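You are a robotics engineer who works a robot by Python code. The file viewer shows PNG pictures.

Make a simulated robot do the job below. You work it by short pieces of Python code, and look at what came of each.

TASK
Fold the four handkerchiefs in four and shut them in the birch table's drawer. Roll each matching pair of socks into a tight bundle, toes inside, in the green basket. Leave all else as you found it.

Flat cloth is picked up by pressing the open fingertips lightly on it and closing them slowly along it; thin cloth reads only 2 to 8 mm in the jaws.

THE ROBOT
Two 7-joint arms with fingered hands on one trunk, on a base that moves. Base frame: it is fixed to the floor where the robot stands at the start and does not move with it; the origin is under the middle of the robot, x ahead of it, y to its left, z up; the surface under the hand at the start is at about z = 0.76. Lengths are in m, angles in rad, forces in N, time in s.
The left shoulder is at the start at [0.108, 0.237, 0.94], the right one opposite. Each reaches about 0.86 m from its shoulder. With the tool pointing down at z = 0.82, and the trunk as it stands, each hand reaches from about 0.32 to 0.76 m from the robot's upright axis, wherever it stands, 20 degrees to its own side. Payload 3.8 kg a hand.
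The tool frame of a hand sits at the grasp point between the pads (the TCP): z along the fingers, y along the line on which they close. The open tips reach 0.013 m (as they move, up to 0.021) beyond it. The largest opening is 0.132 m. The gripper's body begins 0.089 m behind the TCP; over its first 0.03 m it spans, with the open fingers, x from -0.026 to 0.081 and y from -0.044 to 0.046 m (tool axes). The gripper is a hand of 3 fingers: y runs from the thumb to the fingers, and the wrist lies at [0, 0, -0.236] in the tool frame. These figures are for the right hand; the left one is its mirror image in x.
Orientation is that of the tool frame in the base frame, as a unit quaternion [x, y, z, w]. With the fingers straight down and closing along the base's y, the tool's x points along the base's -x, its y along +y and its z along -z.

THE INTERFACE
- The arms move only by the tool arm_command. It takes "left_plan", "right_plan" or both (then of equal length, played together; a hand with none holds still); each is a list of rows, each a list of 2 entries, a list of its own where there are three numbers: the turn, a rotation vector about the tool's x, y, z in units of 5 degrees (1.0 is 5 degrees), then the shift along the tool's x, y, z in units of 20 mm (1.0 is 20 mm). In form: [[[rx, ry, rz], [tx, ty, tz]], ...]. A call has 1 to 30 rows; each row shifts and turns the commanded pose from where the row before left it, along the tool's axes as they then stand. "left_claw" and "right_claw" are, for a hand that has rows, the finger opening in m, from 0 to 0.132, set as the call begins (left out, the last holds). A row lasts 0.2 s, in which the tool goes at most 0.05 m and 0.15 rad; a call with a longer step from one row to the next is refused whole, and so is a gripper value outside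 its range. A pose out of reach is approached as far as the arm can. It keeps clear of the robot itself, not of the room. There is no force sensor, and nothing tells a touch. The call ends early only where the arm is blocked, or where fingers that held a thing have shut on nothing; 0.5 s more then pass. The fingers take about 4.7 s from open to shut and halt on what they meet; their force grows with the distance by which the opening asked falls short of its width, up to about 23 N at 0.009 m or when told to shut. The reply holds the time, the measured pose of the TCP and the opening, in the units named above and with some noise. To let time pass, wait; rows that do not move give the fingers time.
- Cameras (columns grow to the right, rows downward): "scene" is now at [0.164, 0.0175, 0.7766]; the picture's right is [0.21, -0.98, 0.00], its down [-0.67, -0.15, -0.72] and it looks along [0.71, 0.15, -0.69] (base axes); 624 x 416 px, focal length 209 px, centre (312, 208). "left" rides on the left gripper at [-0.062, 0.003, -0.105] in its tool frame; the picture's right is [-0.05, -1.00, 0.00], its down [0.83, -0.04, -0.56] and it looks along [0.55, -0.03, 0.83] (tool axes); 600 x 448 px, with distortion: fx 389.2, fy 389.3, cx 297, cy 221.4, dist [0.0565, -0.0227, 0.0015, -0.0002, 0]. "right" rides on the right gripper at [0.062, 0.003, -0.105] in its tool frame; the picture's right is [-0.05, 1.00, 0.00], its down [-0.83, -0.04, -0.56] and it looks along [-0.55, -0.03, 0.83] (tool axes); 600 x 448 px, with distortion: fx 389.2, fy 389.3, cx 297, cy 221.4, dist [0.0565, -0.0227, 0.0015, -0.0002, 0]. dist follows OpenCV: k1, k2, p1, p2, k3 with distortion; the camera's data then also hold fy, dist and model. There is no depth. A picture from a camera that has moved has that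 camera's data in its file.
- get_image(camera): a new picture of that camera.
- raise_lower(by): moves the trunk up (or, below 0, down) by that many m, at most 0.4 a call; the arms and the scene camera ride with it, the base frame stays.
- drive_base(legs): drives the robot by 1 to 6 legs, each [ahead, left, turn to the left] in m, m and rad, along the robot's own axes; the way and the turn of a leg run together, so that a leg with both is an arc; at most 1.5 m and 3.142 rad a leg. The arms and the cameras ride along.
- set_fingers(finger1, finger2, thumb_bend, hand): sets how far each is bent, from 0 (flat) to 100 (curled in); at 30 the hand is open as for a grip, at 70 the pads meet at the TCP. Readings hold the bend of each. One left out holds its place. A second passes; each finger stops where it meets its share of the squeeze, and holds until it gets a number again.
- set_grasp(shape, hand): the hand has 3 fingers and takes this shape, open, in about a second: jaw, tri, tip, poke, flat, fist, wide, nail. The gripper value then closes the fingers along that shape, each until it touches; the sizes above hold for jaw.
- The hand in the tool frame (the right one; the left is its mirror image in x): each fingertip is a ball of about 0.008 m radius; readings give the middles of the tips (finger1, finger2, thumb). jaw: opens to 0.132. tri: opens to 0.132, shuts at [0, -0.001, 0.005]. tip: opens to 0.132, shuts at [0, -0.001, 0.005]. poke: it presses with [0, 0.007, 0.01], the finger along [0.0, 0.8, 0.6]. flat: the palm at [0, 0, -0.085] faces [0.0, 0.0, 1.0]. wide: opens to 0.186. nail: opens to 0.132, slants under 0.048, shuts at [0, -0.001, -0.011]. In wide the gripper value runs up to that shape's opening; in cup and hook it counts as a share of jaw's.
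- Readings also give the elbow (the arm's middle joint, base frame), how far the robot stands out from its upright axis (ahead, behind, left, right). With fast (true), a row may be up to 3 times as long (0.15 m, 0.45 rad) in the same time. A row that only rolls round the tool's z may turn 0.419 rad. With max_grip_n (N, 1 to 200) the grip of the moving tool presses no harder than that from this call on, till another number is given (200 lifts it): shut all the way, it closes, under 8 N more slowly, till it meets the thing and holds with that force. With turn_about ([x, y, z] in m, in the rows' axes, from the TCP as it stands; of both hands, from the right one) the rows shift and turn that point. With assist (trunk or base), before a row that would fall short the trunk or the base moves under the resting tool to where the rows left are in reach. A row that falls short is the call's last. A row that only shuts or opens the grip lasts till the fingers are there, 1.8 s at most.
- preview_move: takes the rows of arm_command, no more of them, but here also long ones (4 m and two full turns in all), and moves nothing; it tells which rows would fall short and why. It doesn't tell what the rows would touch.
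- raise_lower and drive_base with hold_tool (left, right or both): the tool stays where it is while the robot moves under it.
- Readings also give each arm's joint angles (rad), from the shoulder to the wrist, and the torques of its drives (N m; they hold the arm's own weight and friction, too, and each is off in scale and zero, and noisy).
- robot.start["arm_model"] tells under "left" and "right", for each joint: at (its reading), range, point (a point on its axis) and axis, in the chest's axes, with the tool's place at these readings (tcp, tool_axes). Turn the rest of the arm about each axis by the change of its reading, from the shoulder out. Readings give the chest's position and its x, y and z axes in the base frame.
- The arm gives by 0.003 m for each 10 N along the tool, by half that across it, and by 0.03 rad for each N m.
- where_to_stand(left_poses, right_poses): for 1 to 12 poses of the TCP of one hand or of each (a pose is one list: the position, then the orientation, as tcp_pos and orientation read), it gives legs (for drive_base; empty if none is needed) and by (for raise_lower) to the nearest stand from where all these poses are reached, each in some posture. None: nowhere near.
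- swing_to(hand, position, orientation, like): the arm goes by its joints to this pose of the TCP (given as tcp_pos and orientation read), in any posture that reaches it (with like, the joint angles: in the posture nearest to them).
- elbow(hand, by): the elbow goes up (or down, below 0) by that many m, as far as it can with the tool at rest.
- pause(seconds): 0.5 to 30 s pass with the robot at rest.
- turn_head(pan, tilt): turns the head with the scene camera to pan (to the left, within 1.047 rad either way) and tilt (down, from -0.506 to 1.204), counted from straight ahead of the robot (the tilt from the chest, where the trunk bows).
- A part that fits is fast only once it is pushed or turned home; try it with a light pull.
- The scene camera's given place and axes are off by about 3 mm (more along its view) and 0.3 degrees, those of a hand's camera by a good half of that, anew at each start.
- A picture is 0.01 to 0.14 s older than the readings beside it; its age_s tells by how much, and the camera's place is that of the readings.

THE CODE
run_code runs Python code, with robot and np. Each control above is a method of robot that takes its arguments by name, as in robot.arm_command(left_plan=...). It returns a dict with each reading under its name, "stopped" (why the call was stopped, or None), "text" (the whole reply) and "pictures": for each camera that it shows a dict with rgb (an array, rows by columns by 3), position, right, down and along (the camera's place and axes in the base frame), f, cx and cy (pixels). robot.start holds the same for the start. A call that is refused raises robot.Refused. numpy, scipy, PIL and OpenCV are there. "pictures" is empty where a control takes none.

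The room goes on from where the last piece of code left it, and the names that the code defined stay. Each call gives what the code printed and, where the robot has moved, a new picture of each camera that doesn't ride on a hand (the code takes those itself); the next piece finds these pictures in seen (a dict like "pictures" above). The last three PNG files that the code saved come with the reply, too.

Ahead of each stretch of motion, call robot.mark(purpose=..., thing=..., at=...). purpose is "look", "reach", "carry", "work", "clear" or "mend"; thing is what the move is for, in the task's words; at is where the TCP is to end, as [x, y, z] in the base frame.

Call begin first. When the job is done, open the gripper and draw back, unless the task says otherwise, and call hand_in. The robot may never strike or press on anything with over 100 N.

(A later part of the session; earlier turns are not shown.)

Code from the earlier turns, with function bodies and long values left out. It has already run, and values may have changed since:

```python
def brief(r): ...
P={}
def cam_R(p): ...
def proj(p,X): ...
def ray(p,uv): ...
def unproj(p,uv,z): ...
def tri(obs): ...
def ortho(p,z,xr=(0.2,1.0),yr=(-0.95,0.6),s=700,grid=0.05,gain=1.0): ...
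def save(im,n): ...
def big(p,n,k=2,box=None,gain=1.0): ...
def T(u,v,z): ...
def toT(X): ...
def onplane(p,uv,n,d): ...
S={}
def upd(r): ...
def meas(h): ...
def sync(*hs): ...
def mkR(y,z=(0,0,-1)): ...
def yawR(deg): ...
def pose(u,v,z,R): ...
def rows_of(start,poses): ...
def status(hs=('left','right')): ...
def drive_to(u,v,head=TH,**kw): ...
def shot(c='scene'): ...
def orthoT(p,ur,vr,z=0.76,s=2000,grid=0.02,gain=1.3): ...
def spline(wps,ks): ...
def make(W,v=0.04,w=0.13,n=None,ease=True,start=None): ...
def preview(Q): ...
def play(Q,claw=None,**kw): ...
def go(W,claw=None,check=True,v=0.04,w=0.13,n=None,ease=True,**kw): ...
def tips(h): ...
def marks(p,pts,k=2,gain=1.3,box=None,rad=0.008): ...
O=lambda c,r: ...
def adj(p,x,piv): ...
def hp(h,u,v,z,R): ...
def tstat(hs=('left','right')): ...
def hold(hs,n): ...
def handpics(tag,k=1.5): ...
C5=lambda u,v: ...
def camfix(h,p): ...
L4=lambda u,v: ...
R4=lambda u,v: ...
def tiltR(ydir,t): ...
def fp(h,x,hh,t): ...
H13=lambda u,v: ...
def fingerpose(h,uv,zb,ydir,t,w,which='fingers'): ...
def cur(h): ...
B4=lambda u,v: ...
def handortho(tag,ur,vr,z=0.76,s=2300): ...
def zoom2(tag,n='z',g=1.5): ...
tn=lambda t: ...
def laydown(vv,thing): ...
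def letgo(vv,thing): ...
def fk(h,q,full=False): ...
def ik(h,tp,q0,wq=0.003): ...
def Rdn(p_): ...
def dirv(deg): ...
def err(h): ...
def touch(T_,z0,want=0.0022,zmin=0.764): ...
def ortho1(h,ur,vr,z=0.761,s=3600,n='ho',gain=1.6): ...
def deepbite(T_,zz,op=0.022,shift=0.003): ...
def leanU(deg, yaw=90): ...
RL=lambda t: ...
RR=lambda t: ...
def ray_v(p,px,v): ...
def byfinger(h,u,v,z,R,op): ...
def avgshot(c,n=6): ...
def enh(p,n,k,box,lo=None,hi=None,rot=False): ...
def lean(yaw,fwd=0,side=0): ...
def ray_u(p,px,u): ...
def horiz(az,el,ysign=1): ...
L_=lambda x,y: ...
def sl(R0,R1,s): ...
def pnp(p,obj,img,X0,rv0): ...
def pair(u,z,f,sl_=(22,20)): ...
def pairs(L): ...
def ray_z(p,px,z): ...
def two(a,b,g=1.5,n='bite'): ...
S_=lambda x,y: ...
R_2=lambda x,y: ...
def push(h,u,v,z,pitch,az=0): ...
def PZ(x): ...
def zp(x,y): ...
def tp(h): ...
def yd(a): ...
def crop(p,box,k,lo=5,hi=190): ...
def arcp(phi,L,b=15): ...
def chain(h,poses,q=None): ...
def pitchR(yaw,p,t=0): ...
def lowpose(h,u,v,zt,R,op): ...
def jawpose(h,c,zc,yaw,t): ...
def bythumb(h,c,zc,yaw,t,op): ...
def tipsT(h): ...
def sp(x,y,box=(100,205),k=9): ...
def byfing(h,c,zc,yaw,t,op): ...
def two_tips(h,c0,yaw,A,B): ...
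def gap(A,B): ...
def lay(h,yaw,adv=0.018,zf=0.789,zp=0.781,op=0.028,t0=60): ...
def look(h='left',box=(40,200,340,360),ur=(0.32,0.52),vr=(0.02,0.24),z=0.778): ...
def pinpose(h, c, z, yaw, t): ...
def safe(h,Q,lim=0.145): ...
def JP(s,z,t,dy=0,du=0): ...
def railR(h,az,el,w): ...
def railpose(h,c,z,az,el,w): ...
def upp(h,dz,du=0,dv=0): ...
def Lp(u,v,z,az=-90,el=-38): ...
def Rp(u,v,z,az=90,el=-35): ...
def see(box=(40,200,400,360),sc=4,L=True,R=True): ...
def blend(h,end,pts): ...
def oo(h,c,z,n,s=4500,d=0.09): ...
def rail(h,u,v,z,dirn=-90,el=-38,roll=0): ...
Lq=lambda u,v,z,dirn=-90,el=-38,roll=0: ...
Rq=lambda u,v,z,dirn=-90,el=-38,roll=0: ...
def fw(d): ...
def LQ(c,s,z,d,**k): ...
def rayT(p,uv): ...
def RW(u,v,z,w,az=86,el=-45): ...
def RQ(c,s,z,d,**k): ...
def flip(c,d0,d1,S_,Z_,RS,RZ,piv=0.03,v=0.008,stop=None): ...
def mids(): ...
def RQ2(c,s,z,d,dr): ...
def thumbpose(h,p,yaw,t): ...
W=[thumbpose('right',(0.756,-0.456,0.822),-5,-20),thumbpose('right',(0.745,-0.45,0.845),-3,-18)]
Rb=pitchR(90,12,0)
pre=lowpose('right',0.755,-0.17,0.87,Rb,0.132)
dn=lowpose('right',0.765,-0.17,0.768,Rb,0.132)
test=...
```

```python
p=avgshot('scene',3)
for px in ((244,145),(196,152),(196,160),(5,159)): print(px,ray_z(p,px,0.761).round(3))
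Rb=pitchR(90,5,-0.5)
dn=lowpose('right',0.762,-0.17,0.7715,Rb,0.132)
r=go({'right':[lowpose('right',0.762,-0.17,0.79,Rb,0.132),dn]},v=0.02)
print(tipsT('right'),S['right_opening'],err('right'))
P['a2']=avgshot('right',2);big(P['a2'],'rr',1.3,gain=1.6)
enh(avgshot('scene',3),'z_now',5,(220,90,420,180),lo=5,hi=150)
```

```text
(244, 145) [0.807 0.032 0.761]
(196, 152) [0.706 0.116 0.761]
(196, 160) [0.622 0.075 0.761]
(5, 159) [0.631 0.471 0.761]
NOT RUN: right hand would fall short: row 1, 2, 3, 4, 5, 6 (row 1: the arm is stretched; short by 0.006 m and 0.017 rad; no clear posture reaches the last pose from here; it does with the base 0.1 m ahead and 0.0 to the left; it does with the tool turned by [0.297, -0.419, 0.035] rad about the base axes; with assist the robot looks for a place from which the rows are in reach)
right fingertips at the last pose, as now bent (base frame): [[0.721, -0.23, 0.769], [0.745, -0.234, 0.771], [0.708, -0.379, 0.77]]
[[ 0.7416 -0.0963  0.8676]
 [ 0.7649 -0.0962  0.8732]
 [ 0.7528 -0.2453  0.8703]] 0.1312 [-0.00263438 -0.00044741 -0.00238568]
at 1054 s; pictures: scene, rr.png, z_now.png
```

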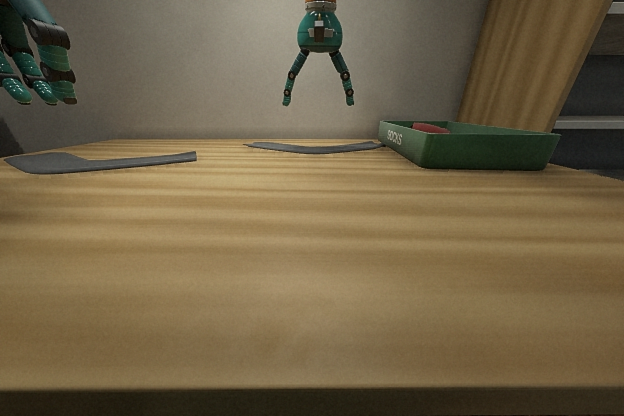

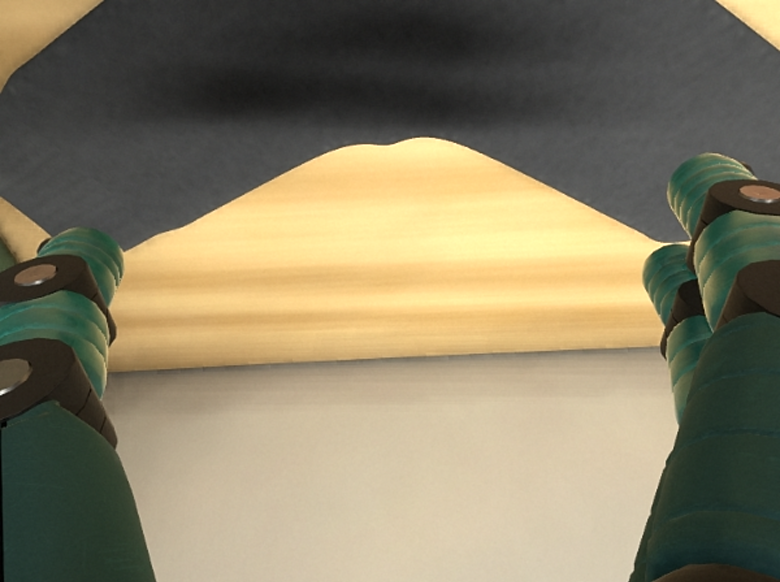

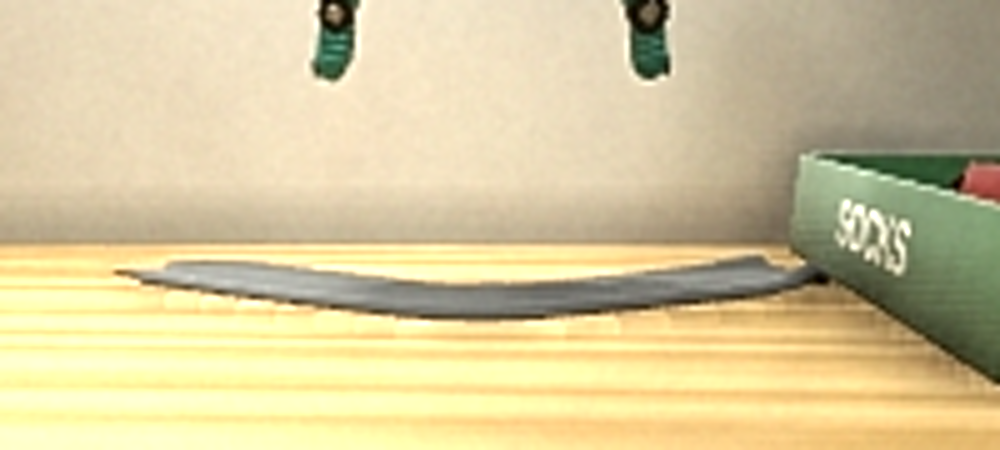

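```python
P['bask1']=avgshot('scene',3)
Rb=pitchR(90,12,-1.0)
dn=lowpose('right',0.762,-0.17,0.772,Rb,0.132)
r=go({'right':[lowpose('right',0.762,-0.17,0.79,Rb,0.132),dn]},v=0.02)
print(tipsT('right'),S['right_opening'],err('right'))
P['a2']=avgshot('right',2);big(P['a2'],'rr',1.3,gain=1.6)
enh(avgshot('scene',3),'z_now',5,(220,90,420,180),lo=5,hi=150)
```

```text
[[ 0.7499 -0.0956  0.7696]
 [ 0.7727 -0.0967  0.7751]
 [ 0.7605 -0.2458  0.7708]] 0.1312 [-0.00184198 -0.00097516 -0.00192168]
at 1055 s; pictures: scene, rr.png, z_now.png
```

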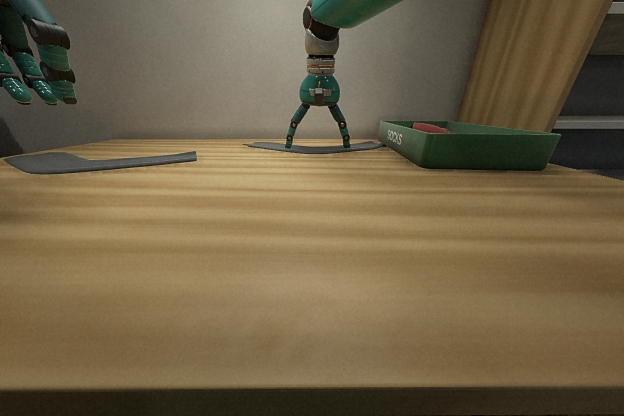

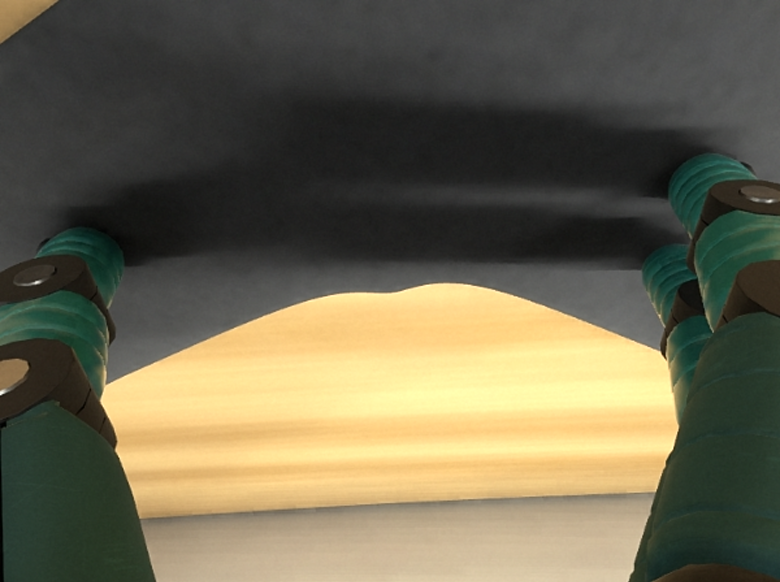

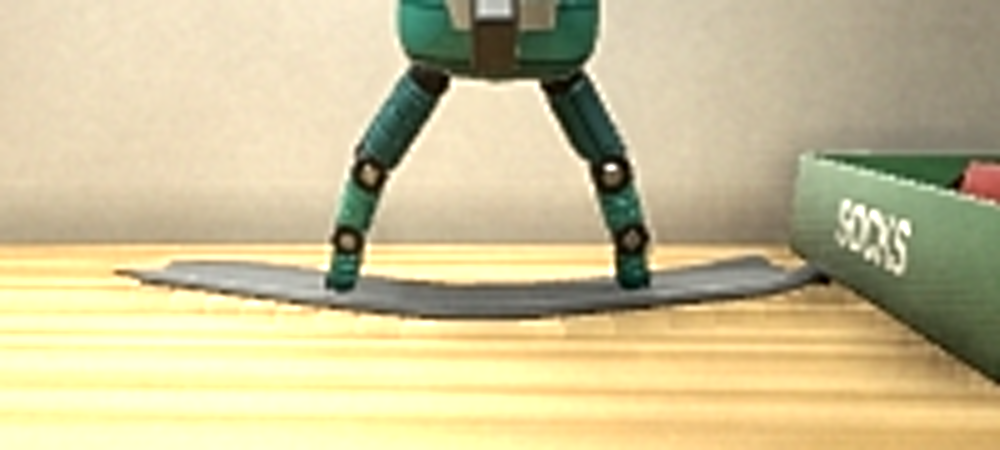

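```python
robot.mark(purpose='carry',thing='dark socks',at=list(T(0.44,-0.03,0.773)))
Rb=pitchR(90,12,-0.6)
r=go({'right':[lowpose('right',0.762,-0.17,0.7688,Rb,0.132)]},n=2)
print(tipsT('right'),err('right'))
r=go({'right':[lowpose('right',0.757,-0.158,0.7688,Rb,0.132),lowpose('right',0.74,-0.148,0.7686,pitchR(90,11,-0.5),0.132)]},v=0.012)
print(tipsT('right'),err('right'))
P['a2']=avgshot('right',2);big(P['a2'],'rr',1.3,gain=1.6)
enh(avgshot('scene',3),'z_now',5,(220,90,420,180),lo=5,hi=150)
```

```text
[[ 0.7498 -0.0956  0.7683]
 [ 0.7726 -0.0967  0.7739]
 [ 0.7606 -0.2458  0.7698]] [-0.00184198 -0.00097516 -0.00032743]
[[ 0.728  -0.0752  0.7677]
 [ 0.751  -0.075   0.7735]
 [ 0.739  -0.2242  0.77  ]] [-1.39002676e-03 -1.31917874e-03 -6.37578448e-05]
at 1057 s; pictures: scene, rr.png, z_now.png
```

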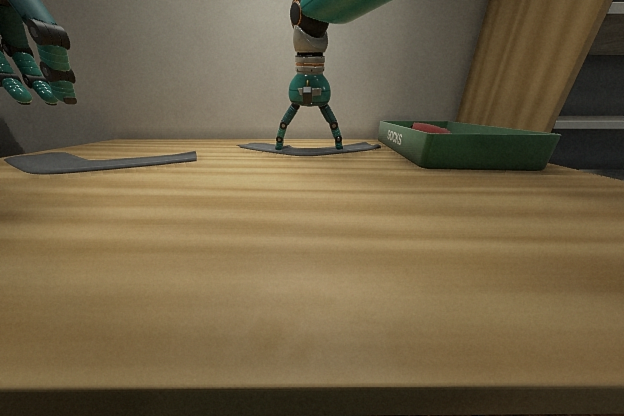

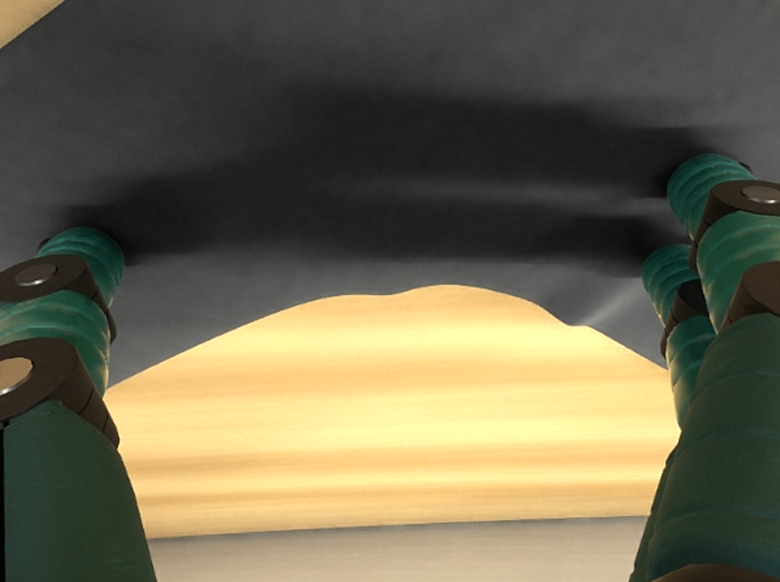

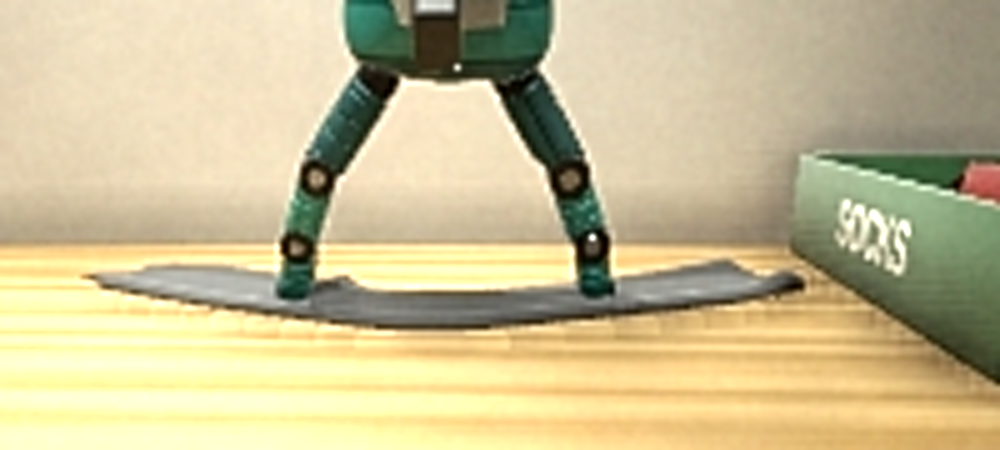

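```python
r=go({'right':[lowpose('right',0.68,-0.151,0.7682,pitchR(90,7,-0.3),0.132)]},v=0.012)
print(tipsT('right'),err('right'))
P['a2']=avgshot('right',2);big(P['a2'],'rr',1.3,gain=1.6)
enh(avgshot('scene',3),'z_now',4,(170,90,420,190),lo=5,hi=150)
```

```text
[[ 0.6685 -0.078   0.7675]
 [ 0.6918 -0.078   0.7717]
 [ 0.679  -0.2271  0.7696]] [-0.00072224 -0.00119984  0.00015948]
at 1059 s; pictures: scene, rr.png, z_now.png
```

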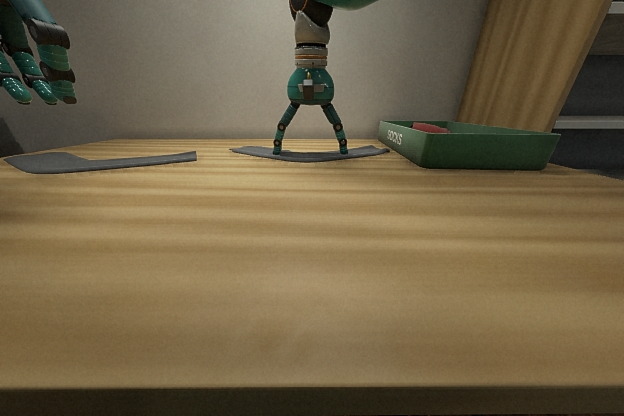

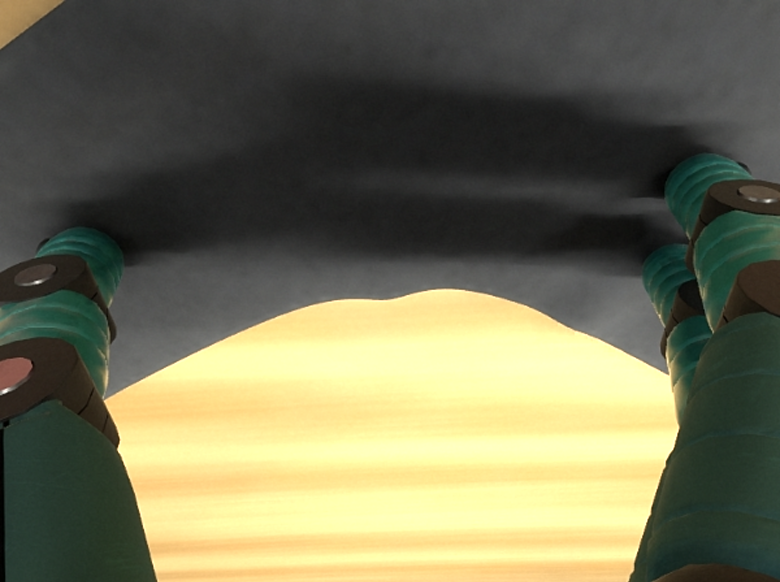

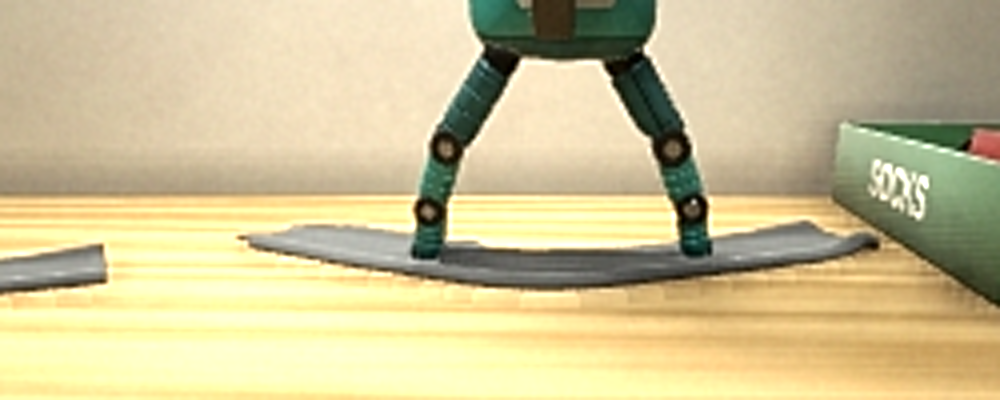

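```python
p=avgshot('scene',3)
for px in ((229,149),(389,151),(379,138),(420,166),(196,160)): print(px,ray_z(p,px,0.761).round(3))
r=go({'right':[lowpose('right',0.60,-0.151,0.7680,pitchR(90,2,-0.2),0.132),lowpose('right',0.52,-0.148,0.7678,pitchR(90,-1,-0.2),0.132)]},v=0.016)
print(tipsT('right'),err('right'))
P['a2']=avgshot('right',2);big(P['a2'],'rr',1.3,gain=1.6)
enh(avgshot('scene',3),'z_now',3,(130,100,450,220),lo=5,hi=150)
```

```text
(229, 149) [0.743 0.051 0.761]
(389, 151) [ 0.716 -0.344  0.761]
(379, 138) [ 0.951 -0.388  0.761]
(420, 166) [ 0.573 -0.353  0.761]
(196, 160) [0.62  0.074 0.761]
[[ 0.5065 -0.0756  0.7678]
 [ 0.5301 -0.074   0.7684]
 [ 0.5178 -0.2232  0.769 ]] [-0.00165157 -0.00026897  0.00054963]
at 1062 s; pictures: scene, rr.png, z_now.png
```

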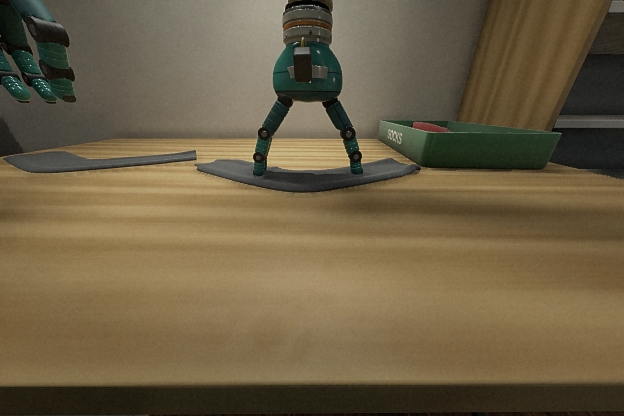

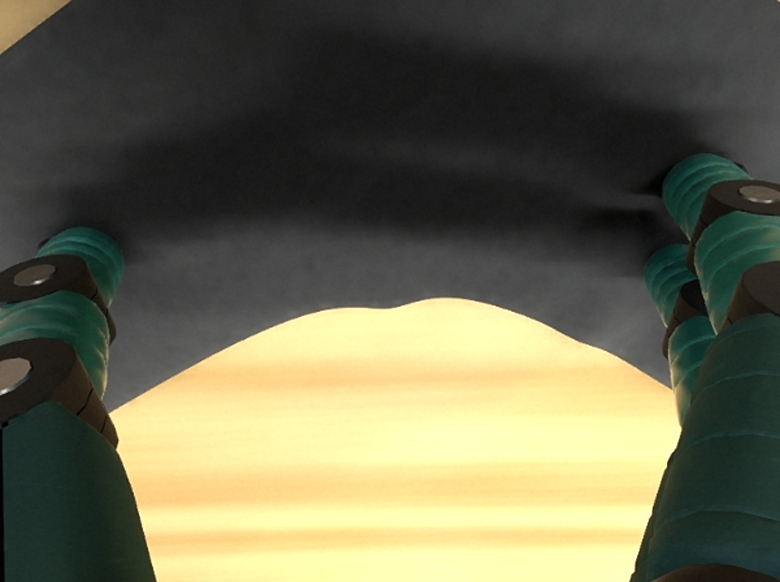

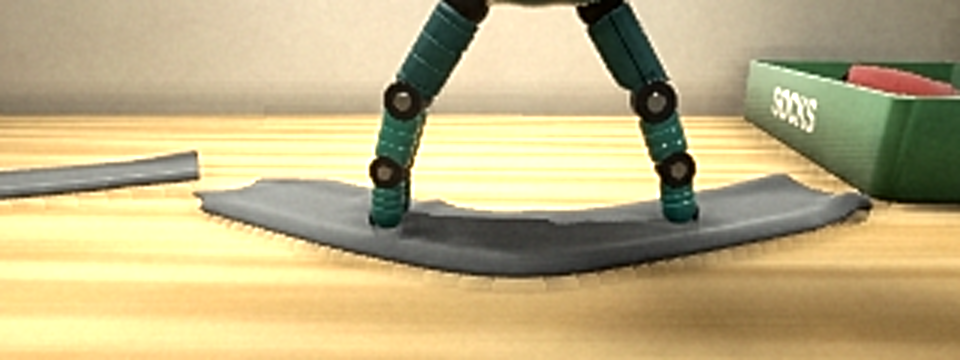

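```python
r=go({'right':[lowpose('right',0.485,-0.12,0.7678,pitchR(92,-1.5,-0.2),0.132),lowpose('right',0.452,-0.045,0.7678,pitchR(98,-1.5,-0.2),0.132)]},v=0.014)
print(tipsT('right'),err('right'))
P['a2']=avgshot('right',2);big(P['a2'],'rr',1.3,gain=1.6)
enh(avgshot('scene',3),'z_now',3,(60,100,400,240),lo=5,hi=150)
```

```text
[[ 0.4279  0.0274  0.7689]
 [ 0.4518  0.0291  0.7686]
 [ 0.4595 -0.1204  0.7694]] [-0.00185517 -0.00108033  0.00084584]
at 1065 s; pictures: scene, rr.png, z_now.png
```

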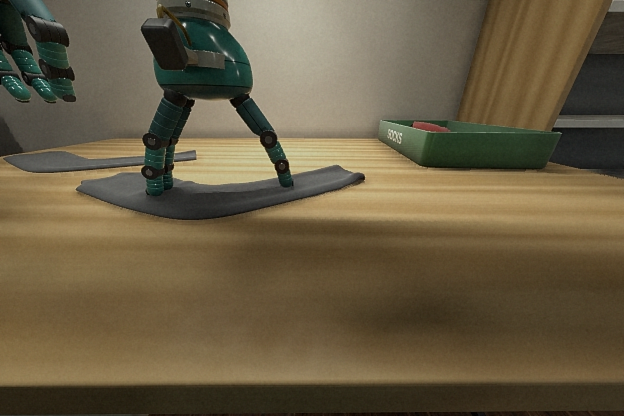

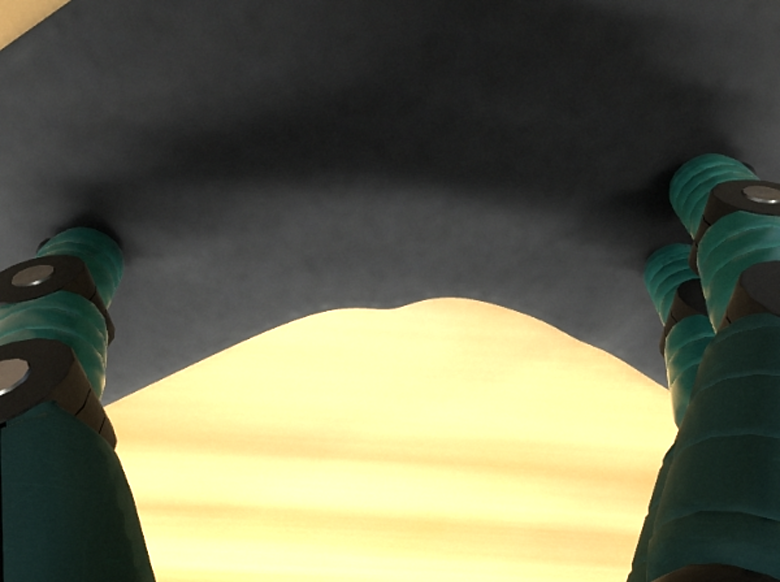

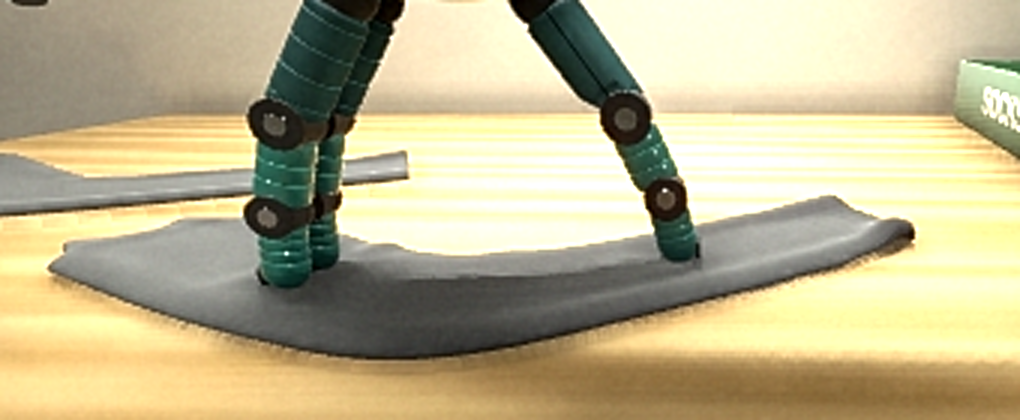

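```python
robot.mark(purpose='reach',thing='dark socks',at=list(T(0.45,0.22,0.91)))
r=go({'right':[upp('right',0.025)]},v=0.015)
r=upd(robot.raise_lower(by=0.12));print(r['stopped']);sync()
r=drive_to(0.022,0.12)
print(tipsT('right'),tipsT('left'))
P['dk0']=avgshot('scene',4)
im=orthoT(P['dk0'],(0.33,0.75),(-0.28,0.52),z=0.761,s=1500,grid=0.02,gain=1.5);save(im,'o_s')
print({k:v for k,v in S.items() if 'turn about' in k or 'joint angles' in k})
```

```text
None
base uv [0.019 0.12  0.   ] head -0.3
[[0.4254 0.3053 0.9111]
 [0.4493 0.3087 0.9109]
 [0.4579 0.1593 0.9117]] [[0.5022 0.4556 0.9884]
 [0.4795 0.4645 0.9896]
 [0.4651 0.3985 0.9908]]
{'left_joint angles': [1.319, 1.333, -0.503, 1.913, 1.653, -1.95, 2.073], 'right_joint angles': [1.869, 0.342, -1.143, 1.494, 1.52, -1.717, -0.176], "left joints allow a turn about the tool's z of": [5.061, -0.873], "right joints allow a turn about the tool's z of": [3.665, -2.793]}
at 1071 s; pictures: scene, o_s.png
```

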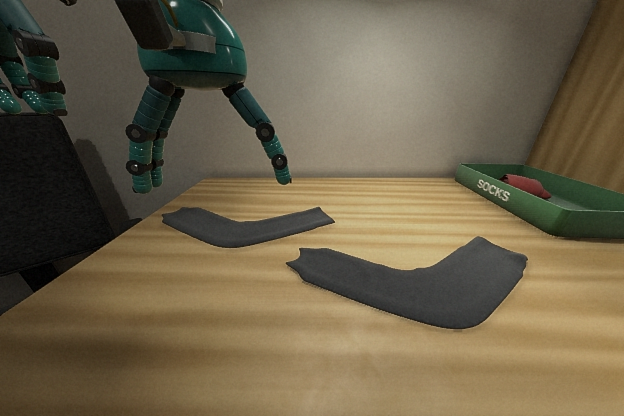

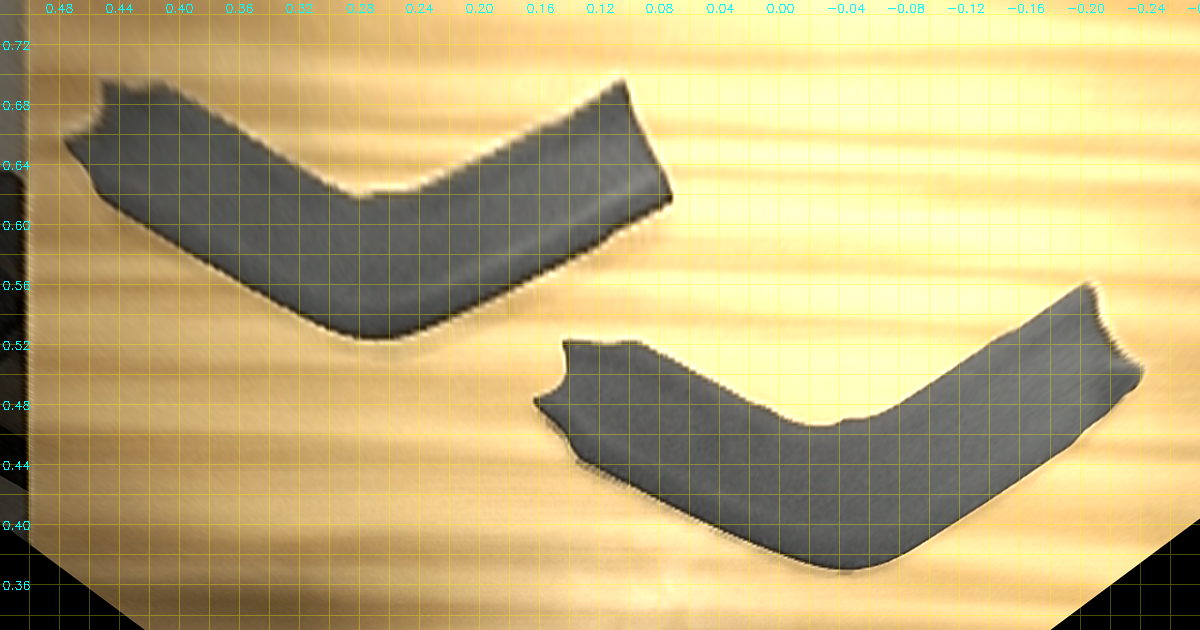

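```python
from scipy import ndimage as ndi, optimize as opt
s=1500;ur=(0.33,0.75);vr=(-0.28,0.52)
im=orthoT(P['dk0'],ur,vr,z=0.761,s=s,grid=10,gain=1.5).astype(float)
m=(im[...,0]-im[...,2]<35)&(im.sum(2)>60)&(im.sum(2)<480);m[:25]=0;m[:,:45]=0
m=ndi.binary_opening(m,iterations=2);lab,n=ndi.label(m);sz=ndi.sum(m,lab,range(1,n+1));ids=np.argsort(-sz)[:2]+1
pts=[np.c_[ur[1]-np.nonzero(lab==i)[0]/s,vr[1]-np.nonzero(lab==i)[1]/s] for i in ids];pts.sort(key=lambda p:-p[:,1].mean());PA,PB=pts
print(len(PA),len(PB),PA.mean(0),PB.mean(0))
def ang(p): w,V=np.linalg.eigh(np.cov(p.T));e=V[:,1]*np.sign(-V[1,1]);return np.degrees(np.arctan2(e[1],e[0]))
dA=ang(PB)-ang(PA);print(ang(PA),ang(PB))
cA,cB=PA.mean(0),PB.mean(0)
def AB(p): a=np.radians(dA);return cB+np.array([[np.cos(a),-np.sin(a)],[np.sin(a),np.cos(a)]])@(np.array(p)-cA)
for p in ((0.655,0.477),(0.695,0.452),(0.696,0.104),(0.616,0.071),(0.523,0.27)): print(p,AB(p).round(3))
pL=np.array([0.6445,0.4105]);pR=np.array([0.631,0.132])
for tl,tr in ((0,0),):
    W={'left':[jawpose('left',pL,0.85,59,0),jawpose('left',pL,0.769,59,0),jawpose('left',pL,0.92,59,0),jawpose('left',AB(pL)-[0.09,0],0.89,59+dA,0),jawpose('left',AB(pL),0.772,59+dA,0)],
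       'right':[jawpose('right',pR,0.85,118,0),jawpose('right',pR,0.769,118,0),jawpose('right',pR,0.92,118,0),jawpose('right',AB(pR)-[0.09,0],0.89,118+dA,0),jawpose('right',AB(pR),0.772,118+dA,0)]}
    print(preview(make(W,0.05,0.15))[:500])
```

```text
77325 48574 [0.60975312 0.27452454] [ 0.45560565 -0.11155064]
-92.88907025723235 -59.80113450419697
(0.655, 0.477) [0.383 0.083]
(0.695, 0.452) [0.43  0.084]
(0.696, 0.104) [ 0.621 -0.207]
(0.616, 0.071) [ 0.572 -0.279]
(0.523, 0.27) [ 0.385 -0.163]
every row is in reach
left fingertips at the last pose, as now bent (base frame): [[0.422, -0.017, 0.767], [0.398, -0.014, 0.768], [0.401, -0.082, 0.769]]
right fingertips at the last pose, as now bent (base frame): [[0.44, -0.281, 0.771], [0.455, -0.262, 0.771], [0.564, -0.364, 0.772]]
at 1071 s; pictures: scene
```

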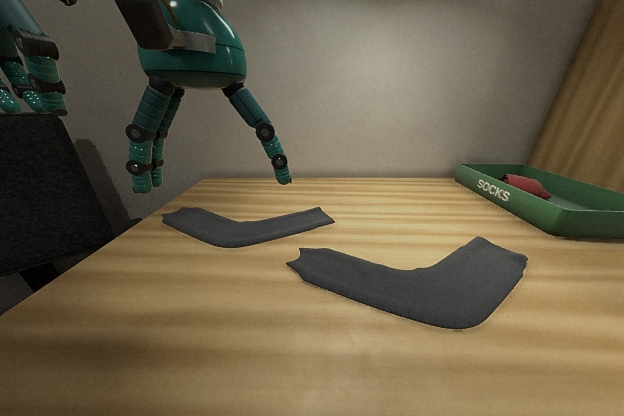

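```python
m=(im[...,0]-im[...,2]<35)&(im.sum(2)>60)&(im.sum(2)<480);m[:25]=0;m[:,:45]=0
m=ndi.binary_opening(ndi.binary_closing(m,iterations=3),iterations=2);lab,n=ndi.label(m);sz=ndi.sum(m,lab,range(1,n+1));ids=np.argsort(-sz)[:2]+1
pts=[np.c_[ur[1]-np.nonzero(lab==i)[0]/s,vr[1]-np.nonzero(lab==i)[1]/s] for i in ids];pts.sort(key=lambda p:-p[:,1].mean());PA,PB=pts
dA=ang(PB)-ang(PA);cA,cB=PA.mean(0),PB.mean(0);print(len(PA),len(PB),cA,cB,dA)
for p in ((0.655,0.477),(0.695,0.452),(0.696,0.104),(0.616,0.071),(0.523,0.27)): print(p,AB(p).round(3))
W={'left':[jawpose('left',pL,0.85,59,0),jawpose('left',pL,0.769,59,0),jawpose('left',pL,0.92,59,0),jawpose('left',AB(pL)-[0.09,0],0.89,59+dA,0),jawpose('left',AB(pL),0.772,59+dA,0)],
   'right':[jawpose('right',pR,0.85,118,0),jawpose('right',pR,0.769,118,0),jawpose('right',pR,0.92,118,0),jawpose('right',AB(pR)-[0.09,0],0.89,118+dA,0),jawpose('right',AB(pR),0.772,118+dA,0)]}
t=preview(make(W,0.05,0.15));print(t[:200])
if 'every row' in t:
    robot.mark(purpose='reach',thing='dark socks',at=list(T(pL[0],pL[1],0.83)))
    r=go({'left':[jawpose('left',pL,0.83,59,0)],'right':[jawpose('right',pR,0.83,118,0)]},claw={'left':0.045,'right':0.045},v=0.025)
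    print(tipsT('left'),tipsT('right'),S['left_opening'],S['right_opening'],err('left'),err('right'))
    oo('left',pL,0.761,'o_l',4000,0.10);oo('right',pR,0.761,'o_r',4000,0.10)
```

```text
77332 78491 [0.60975769 0.2745238 ] [ 0.45682022 -0.04186836] 7.487114370242978
(0.655, 0.477) [0.475 0.165]
(0.695, 0.452) [0.518 0.145]
(0.696, 0.104) [ 0.565 -0.2  ]
(0.616, 0.071) [ 0.49  -0.243]
(0.523, 0.27) [ 0.371 -0.058]
every row is in reach
left fingertips at the last pose, as now bent (base frame): [[0.509, 0.038, 0.767], [0.489, 0.051, 0.768], [0.462, -0.012, 0.769]]
right fingertips at the last pose, as now bent 
[[0.6695 0.4318 0.8293]
 [0.6499 0.4446 0.8277]
 [0.629  0.3848 0.8299]] [[0.6059 0.1543 0.8304]
 [0.6275 0.1656 0.8297]
 [0.6467 0.105  0.8313]] 0.0442 0.0448 [-1.48903163e-04  9.34661895e-04 -1.00000000e-04] [0.00012545 0.0005849  0.0005    ]
at 1074 s; pictures: scene, o_l.png, o_r.png
```

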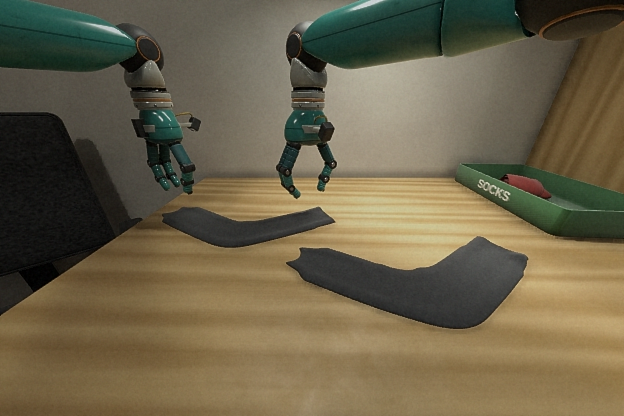

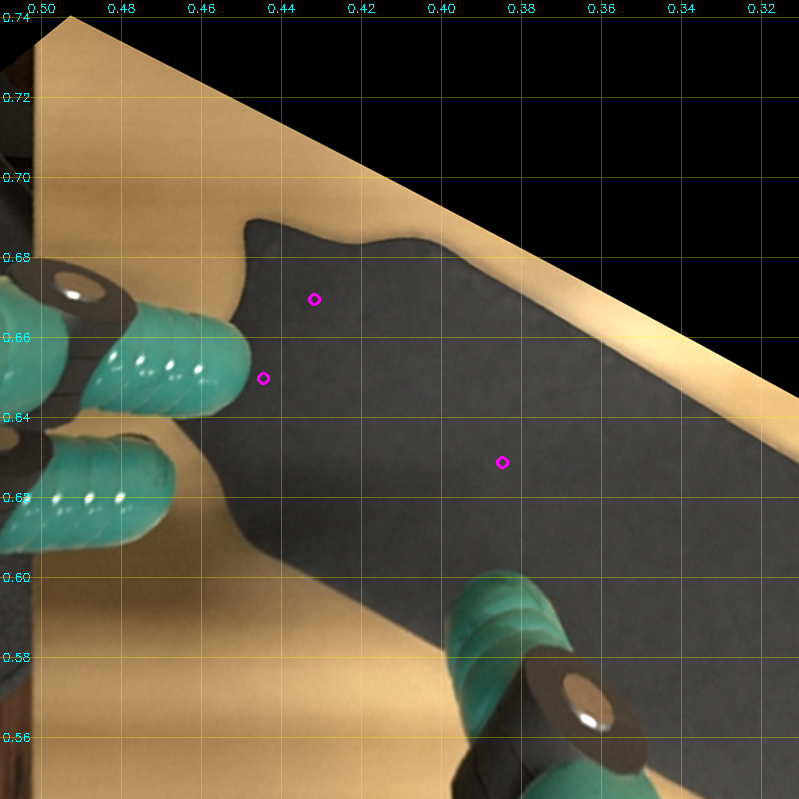

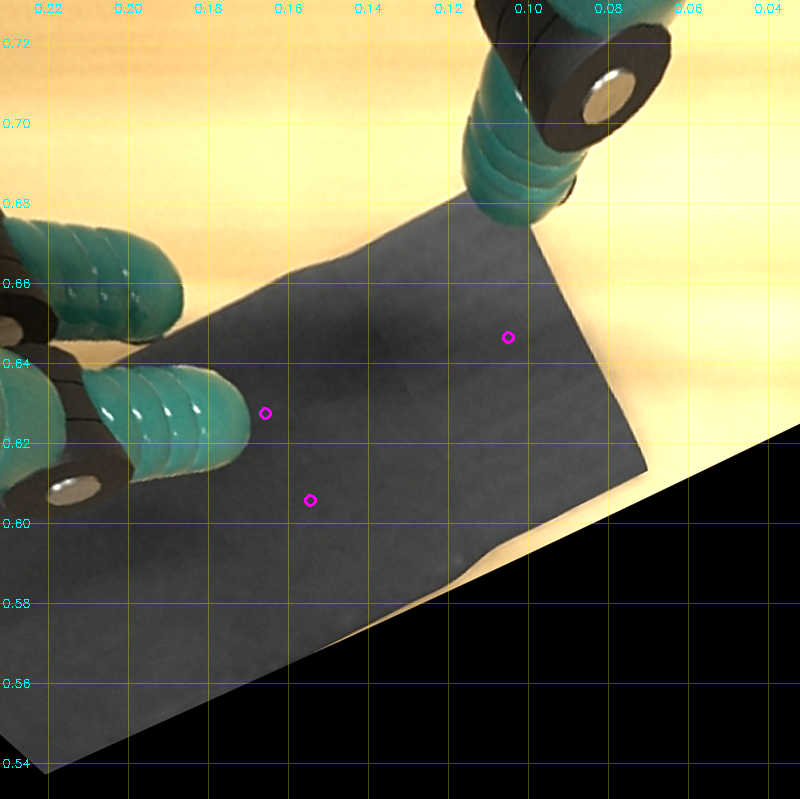

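```python
pL=np.array([0.637,0.4105]);pR=np.array([0.629,0.132])
r=go({'left':[jawpose('left',pL,0.785,59,-0.8),jawpose('left',pL,0.7692,59,-0.8)],'right':[jawpose('right',pR,0.785,118,-0.8),jawpose('right',pR,0.768,118,-0.8)]},v=0.016)
print(tipsT('left'),tipsT('right'),S['left_opening'],S['right_opening'],err('left'),err('right'))
P['a']=avgshot('left',2);big(P['a'],'ll',1.2,gain=1.8);P['a2']=avgshot('right',2);big(P['a2'],'rr',1.2,gain=1.8)
```

```text
[[0.6615 0.4317 0.7698]
 [0.6419 0.4445 0.7683]
 [0.6209 0.3848 0.7694]] [[0.6033 0.1559 0.7699]
 [0.6259 0.1661 0.77  ]
 [0.6451 0.1055 0.771 ]] 0.0442 0.0448 [-0.00070498  0.00085878  0.00069346] [0.00040272 0.00106822 0.00249346]
at 1076 s; pictures: scene, ll.png, rr.png
```

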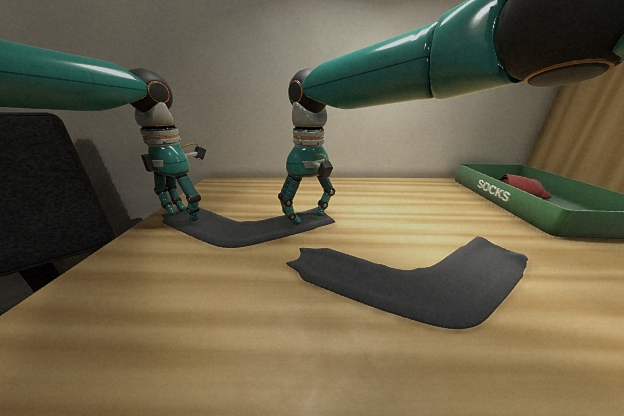

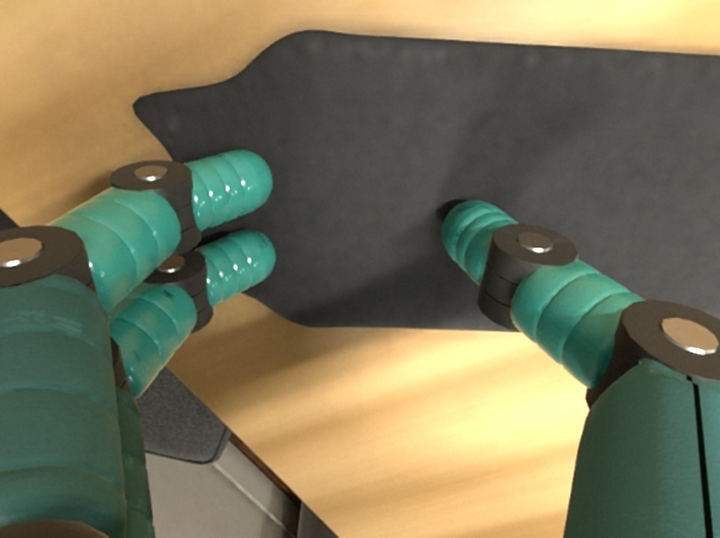

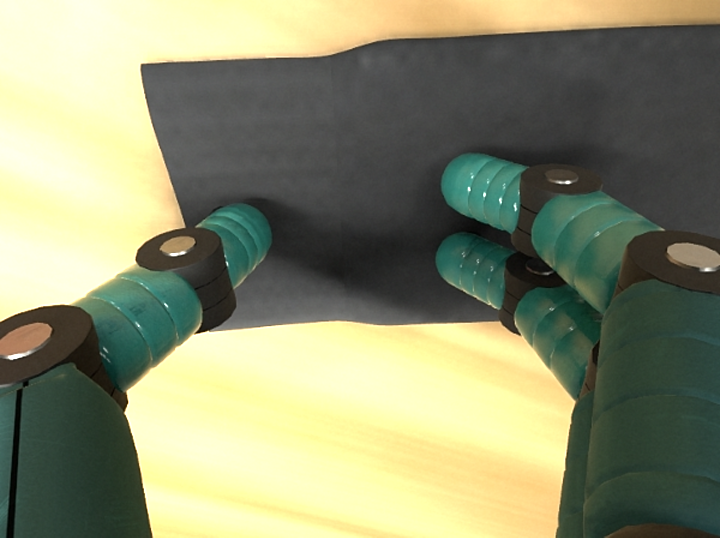

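```python
robot.mark(purpose='work',thing='dark socks',at=list(T(pL[0],pL[1],0.773)))
eL=fw(59);eR=fw(118)
fr=[0.18,0.31,0.44,0.57,0.70,0.83,0.95,1,1,1,1]
Q={'left':[jawpose('left',pL-eL*0.0215*f,0.7686,59,-0.8) for f in fr],'right':[jawpose('right',pR+eR*0.0215*f,0.7686,118,-0.8) for f in fr]}
r=play(Q,{'left':0.002,'right':0.002})
print(tipsT('left'),tipsT('right'),S['left_opening'],S['right_opening'],err('left'),err('right'))
P['a']=avgshot('left',2);big(P['a'],'ll',1.2,gain=1.8);P['a2']=avgshot('right',2);big(P['a2'],'rr',1.2,gain=1.8)
enh(avgshot('scene',3),'z_now',4,(130,160,380,270),lo=5,hi=150)
```

```text
[[0.639  0.3912 0.7688]
 [0.6175 0.4037 0.7685]
 [0.6219 0.3867 0.7702]] [[0.6057 0.1507 0.7704]
 [0.6271 0.1624 0.769 ]
 [0.6224 0.1446 0.7713]] 0.0 0.0 [-0.00025592  0.00028564  0.00159346] [-0.00023473  0.00148624  0.00239346]
at 1079 s; pictures: scene, ll.png, rr.png, z_now.png
```

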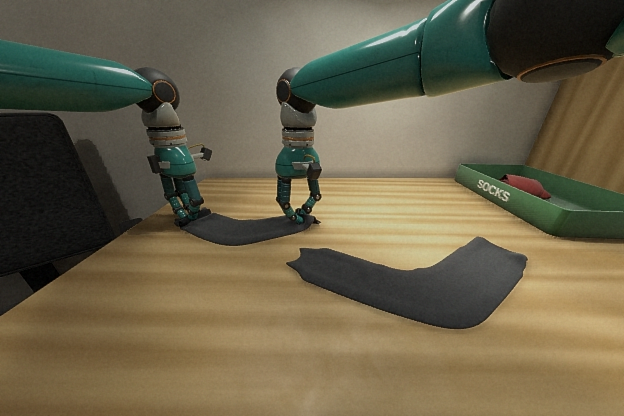

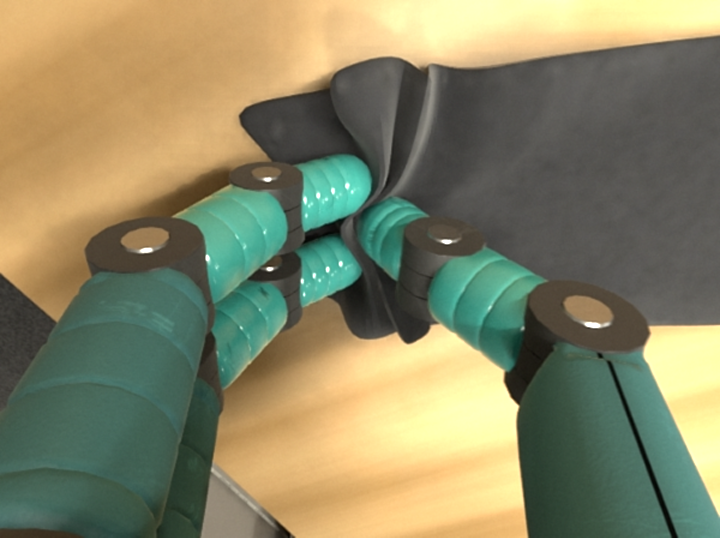

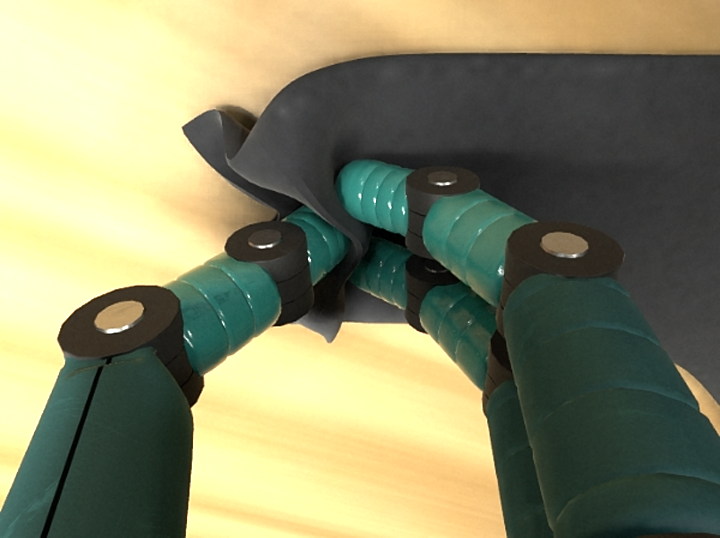

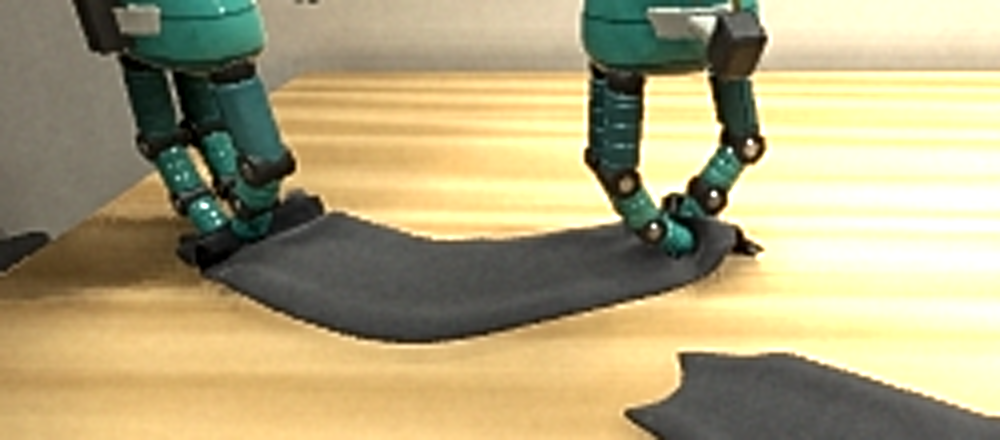

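```python
pL2=pL-eL*0.0215;pR2=pR+eR*0.0215
tL,tR=AB(pL2),AB(pR2);print(tL,tR)
robot.mark(purpose='carry',thing='dark socks',at=list(T(tL[0],tL[1],0.775)))
W={'left':[jawpose('left',pL2+[-0.008,-0.001],0.81,59,0),jawpose('left',pL2+[-0.04,-0.004],0.895,59,0)],'right':[jawpose('right',pR2+[-0.008,0.001],0.81,118,0),jawpose('right',pR2+[-0.04,0.0],0.895,118,0)]}
r=go(W,v=0.02)
print(S['left_opening'],S['right_opening'])
P['a']=avgshot('left',2);big(P['a'],'ll',1.2,gain=1.8);P['a2']=avgshot('right',2);big(P['a2'],'rr',1.2,gain=1.8)
enh(avgshot('scene',3),'z_now',4,(120,110,380,270),lo=5,hi=150)
```

```text
[0.4575346  0.07678343] [ 0.48198861 -0.1631634 ]
0.0 0.0
at 1082 s; pictures: scene, ll.png, rr.png, z_now.png
```

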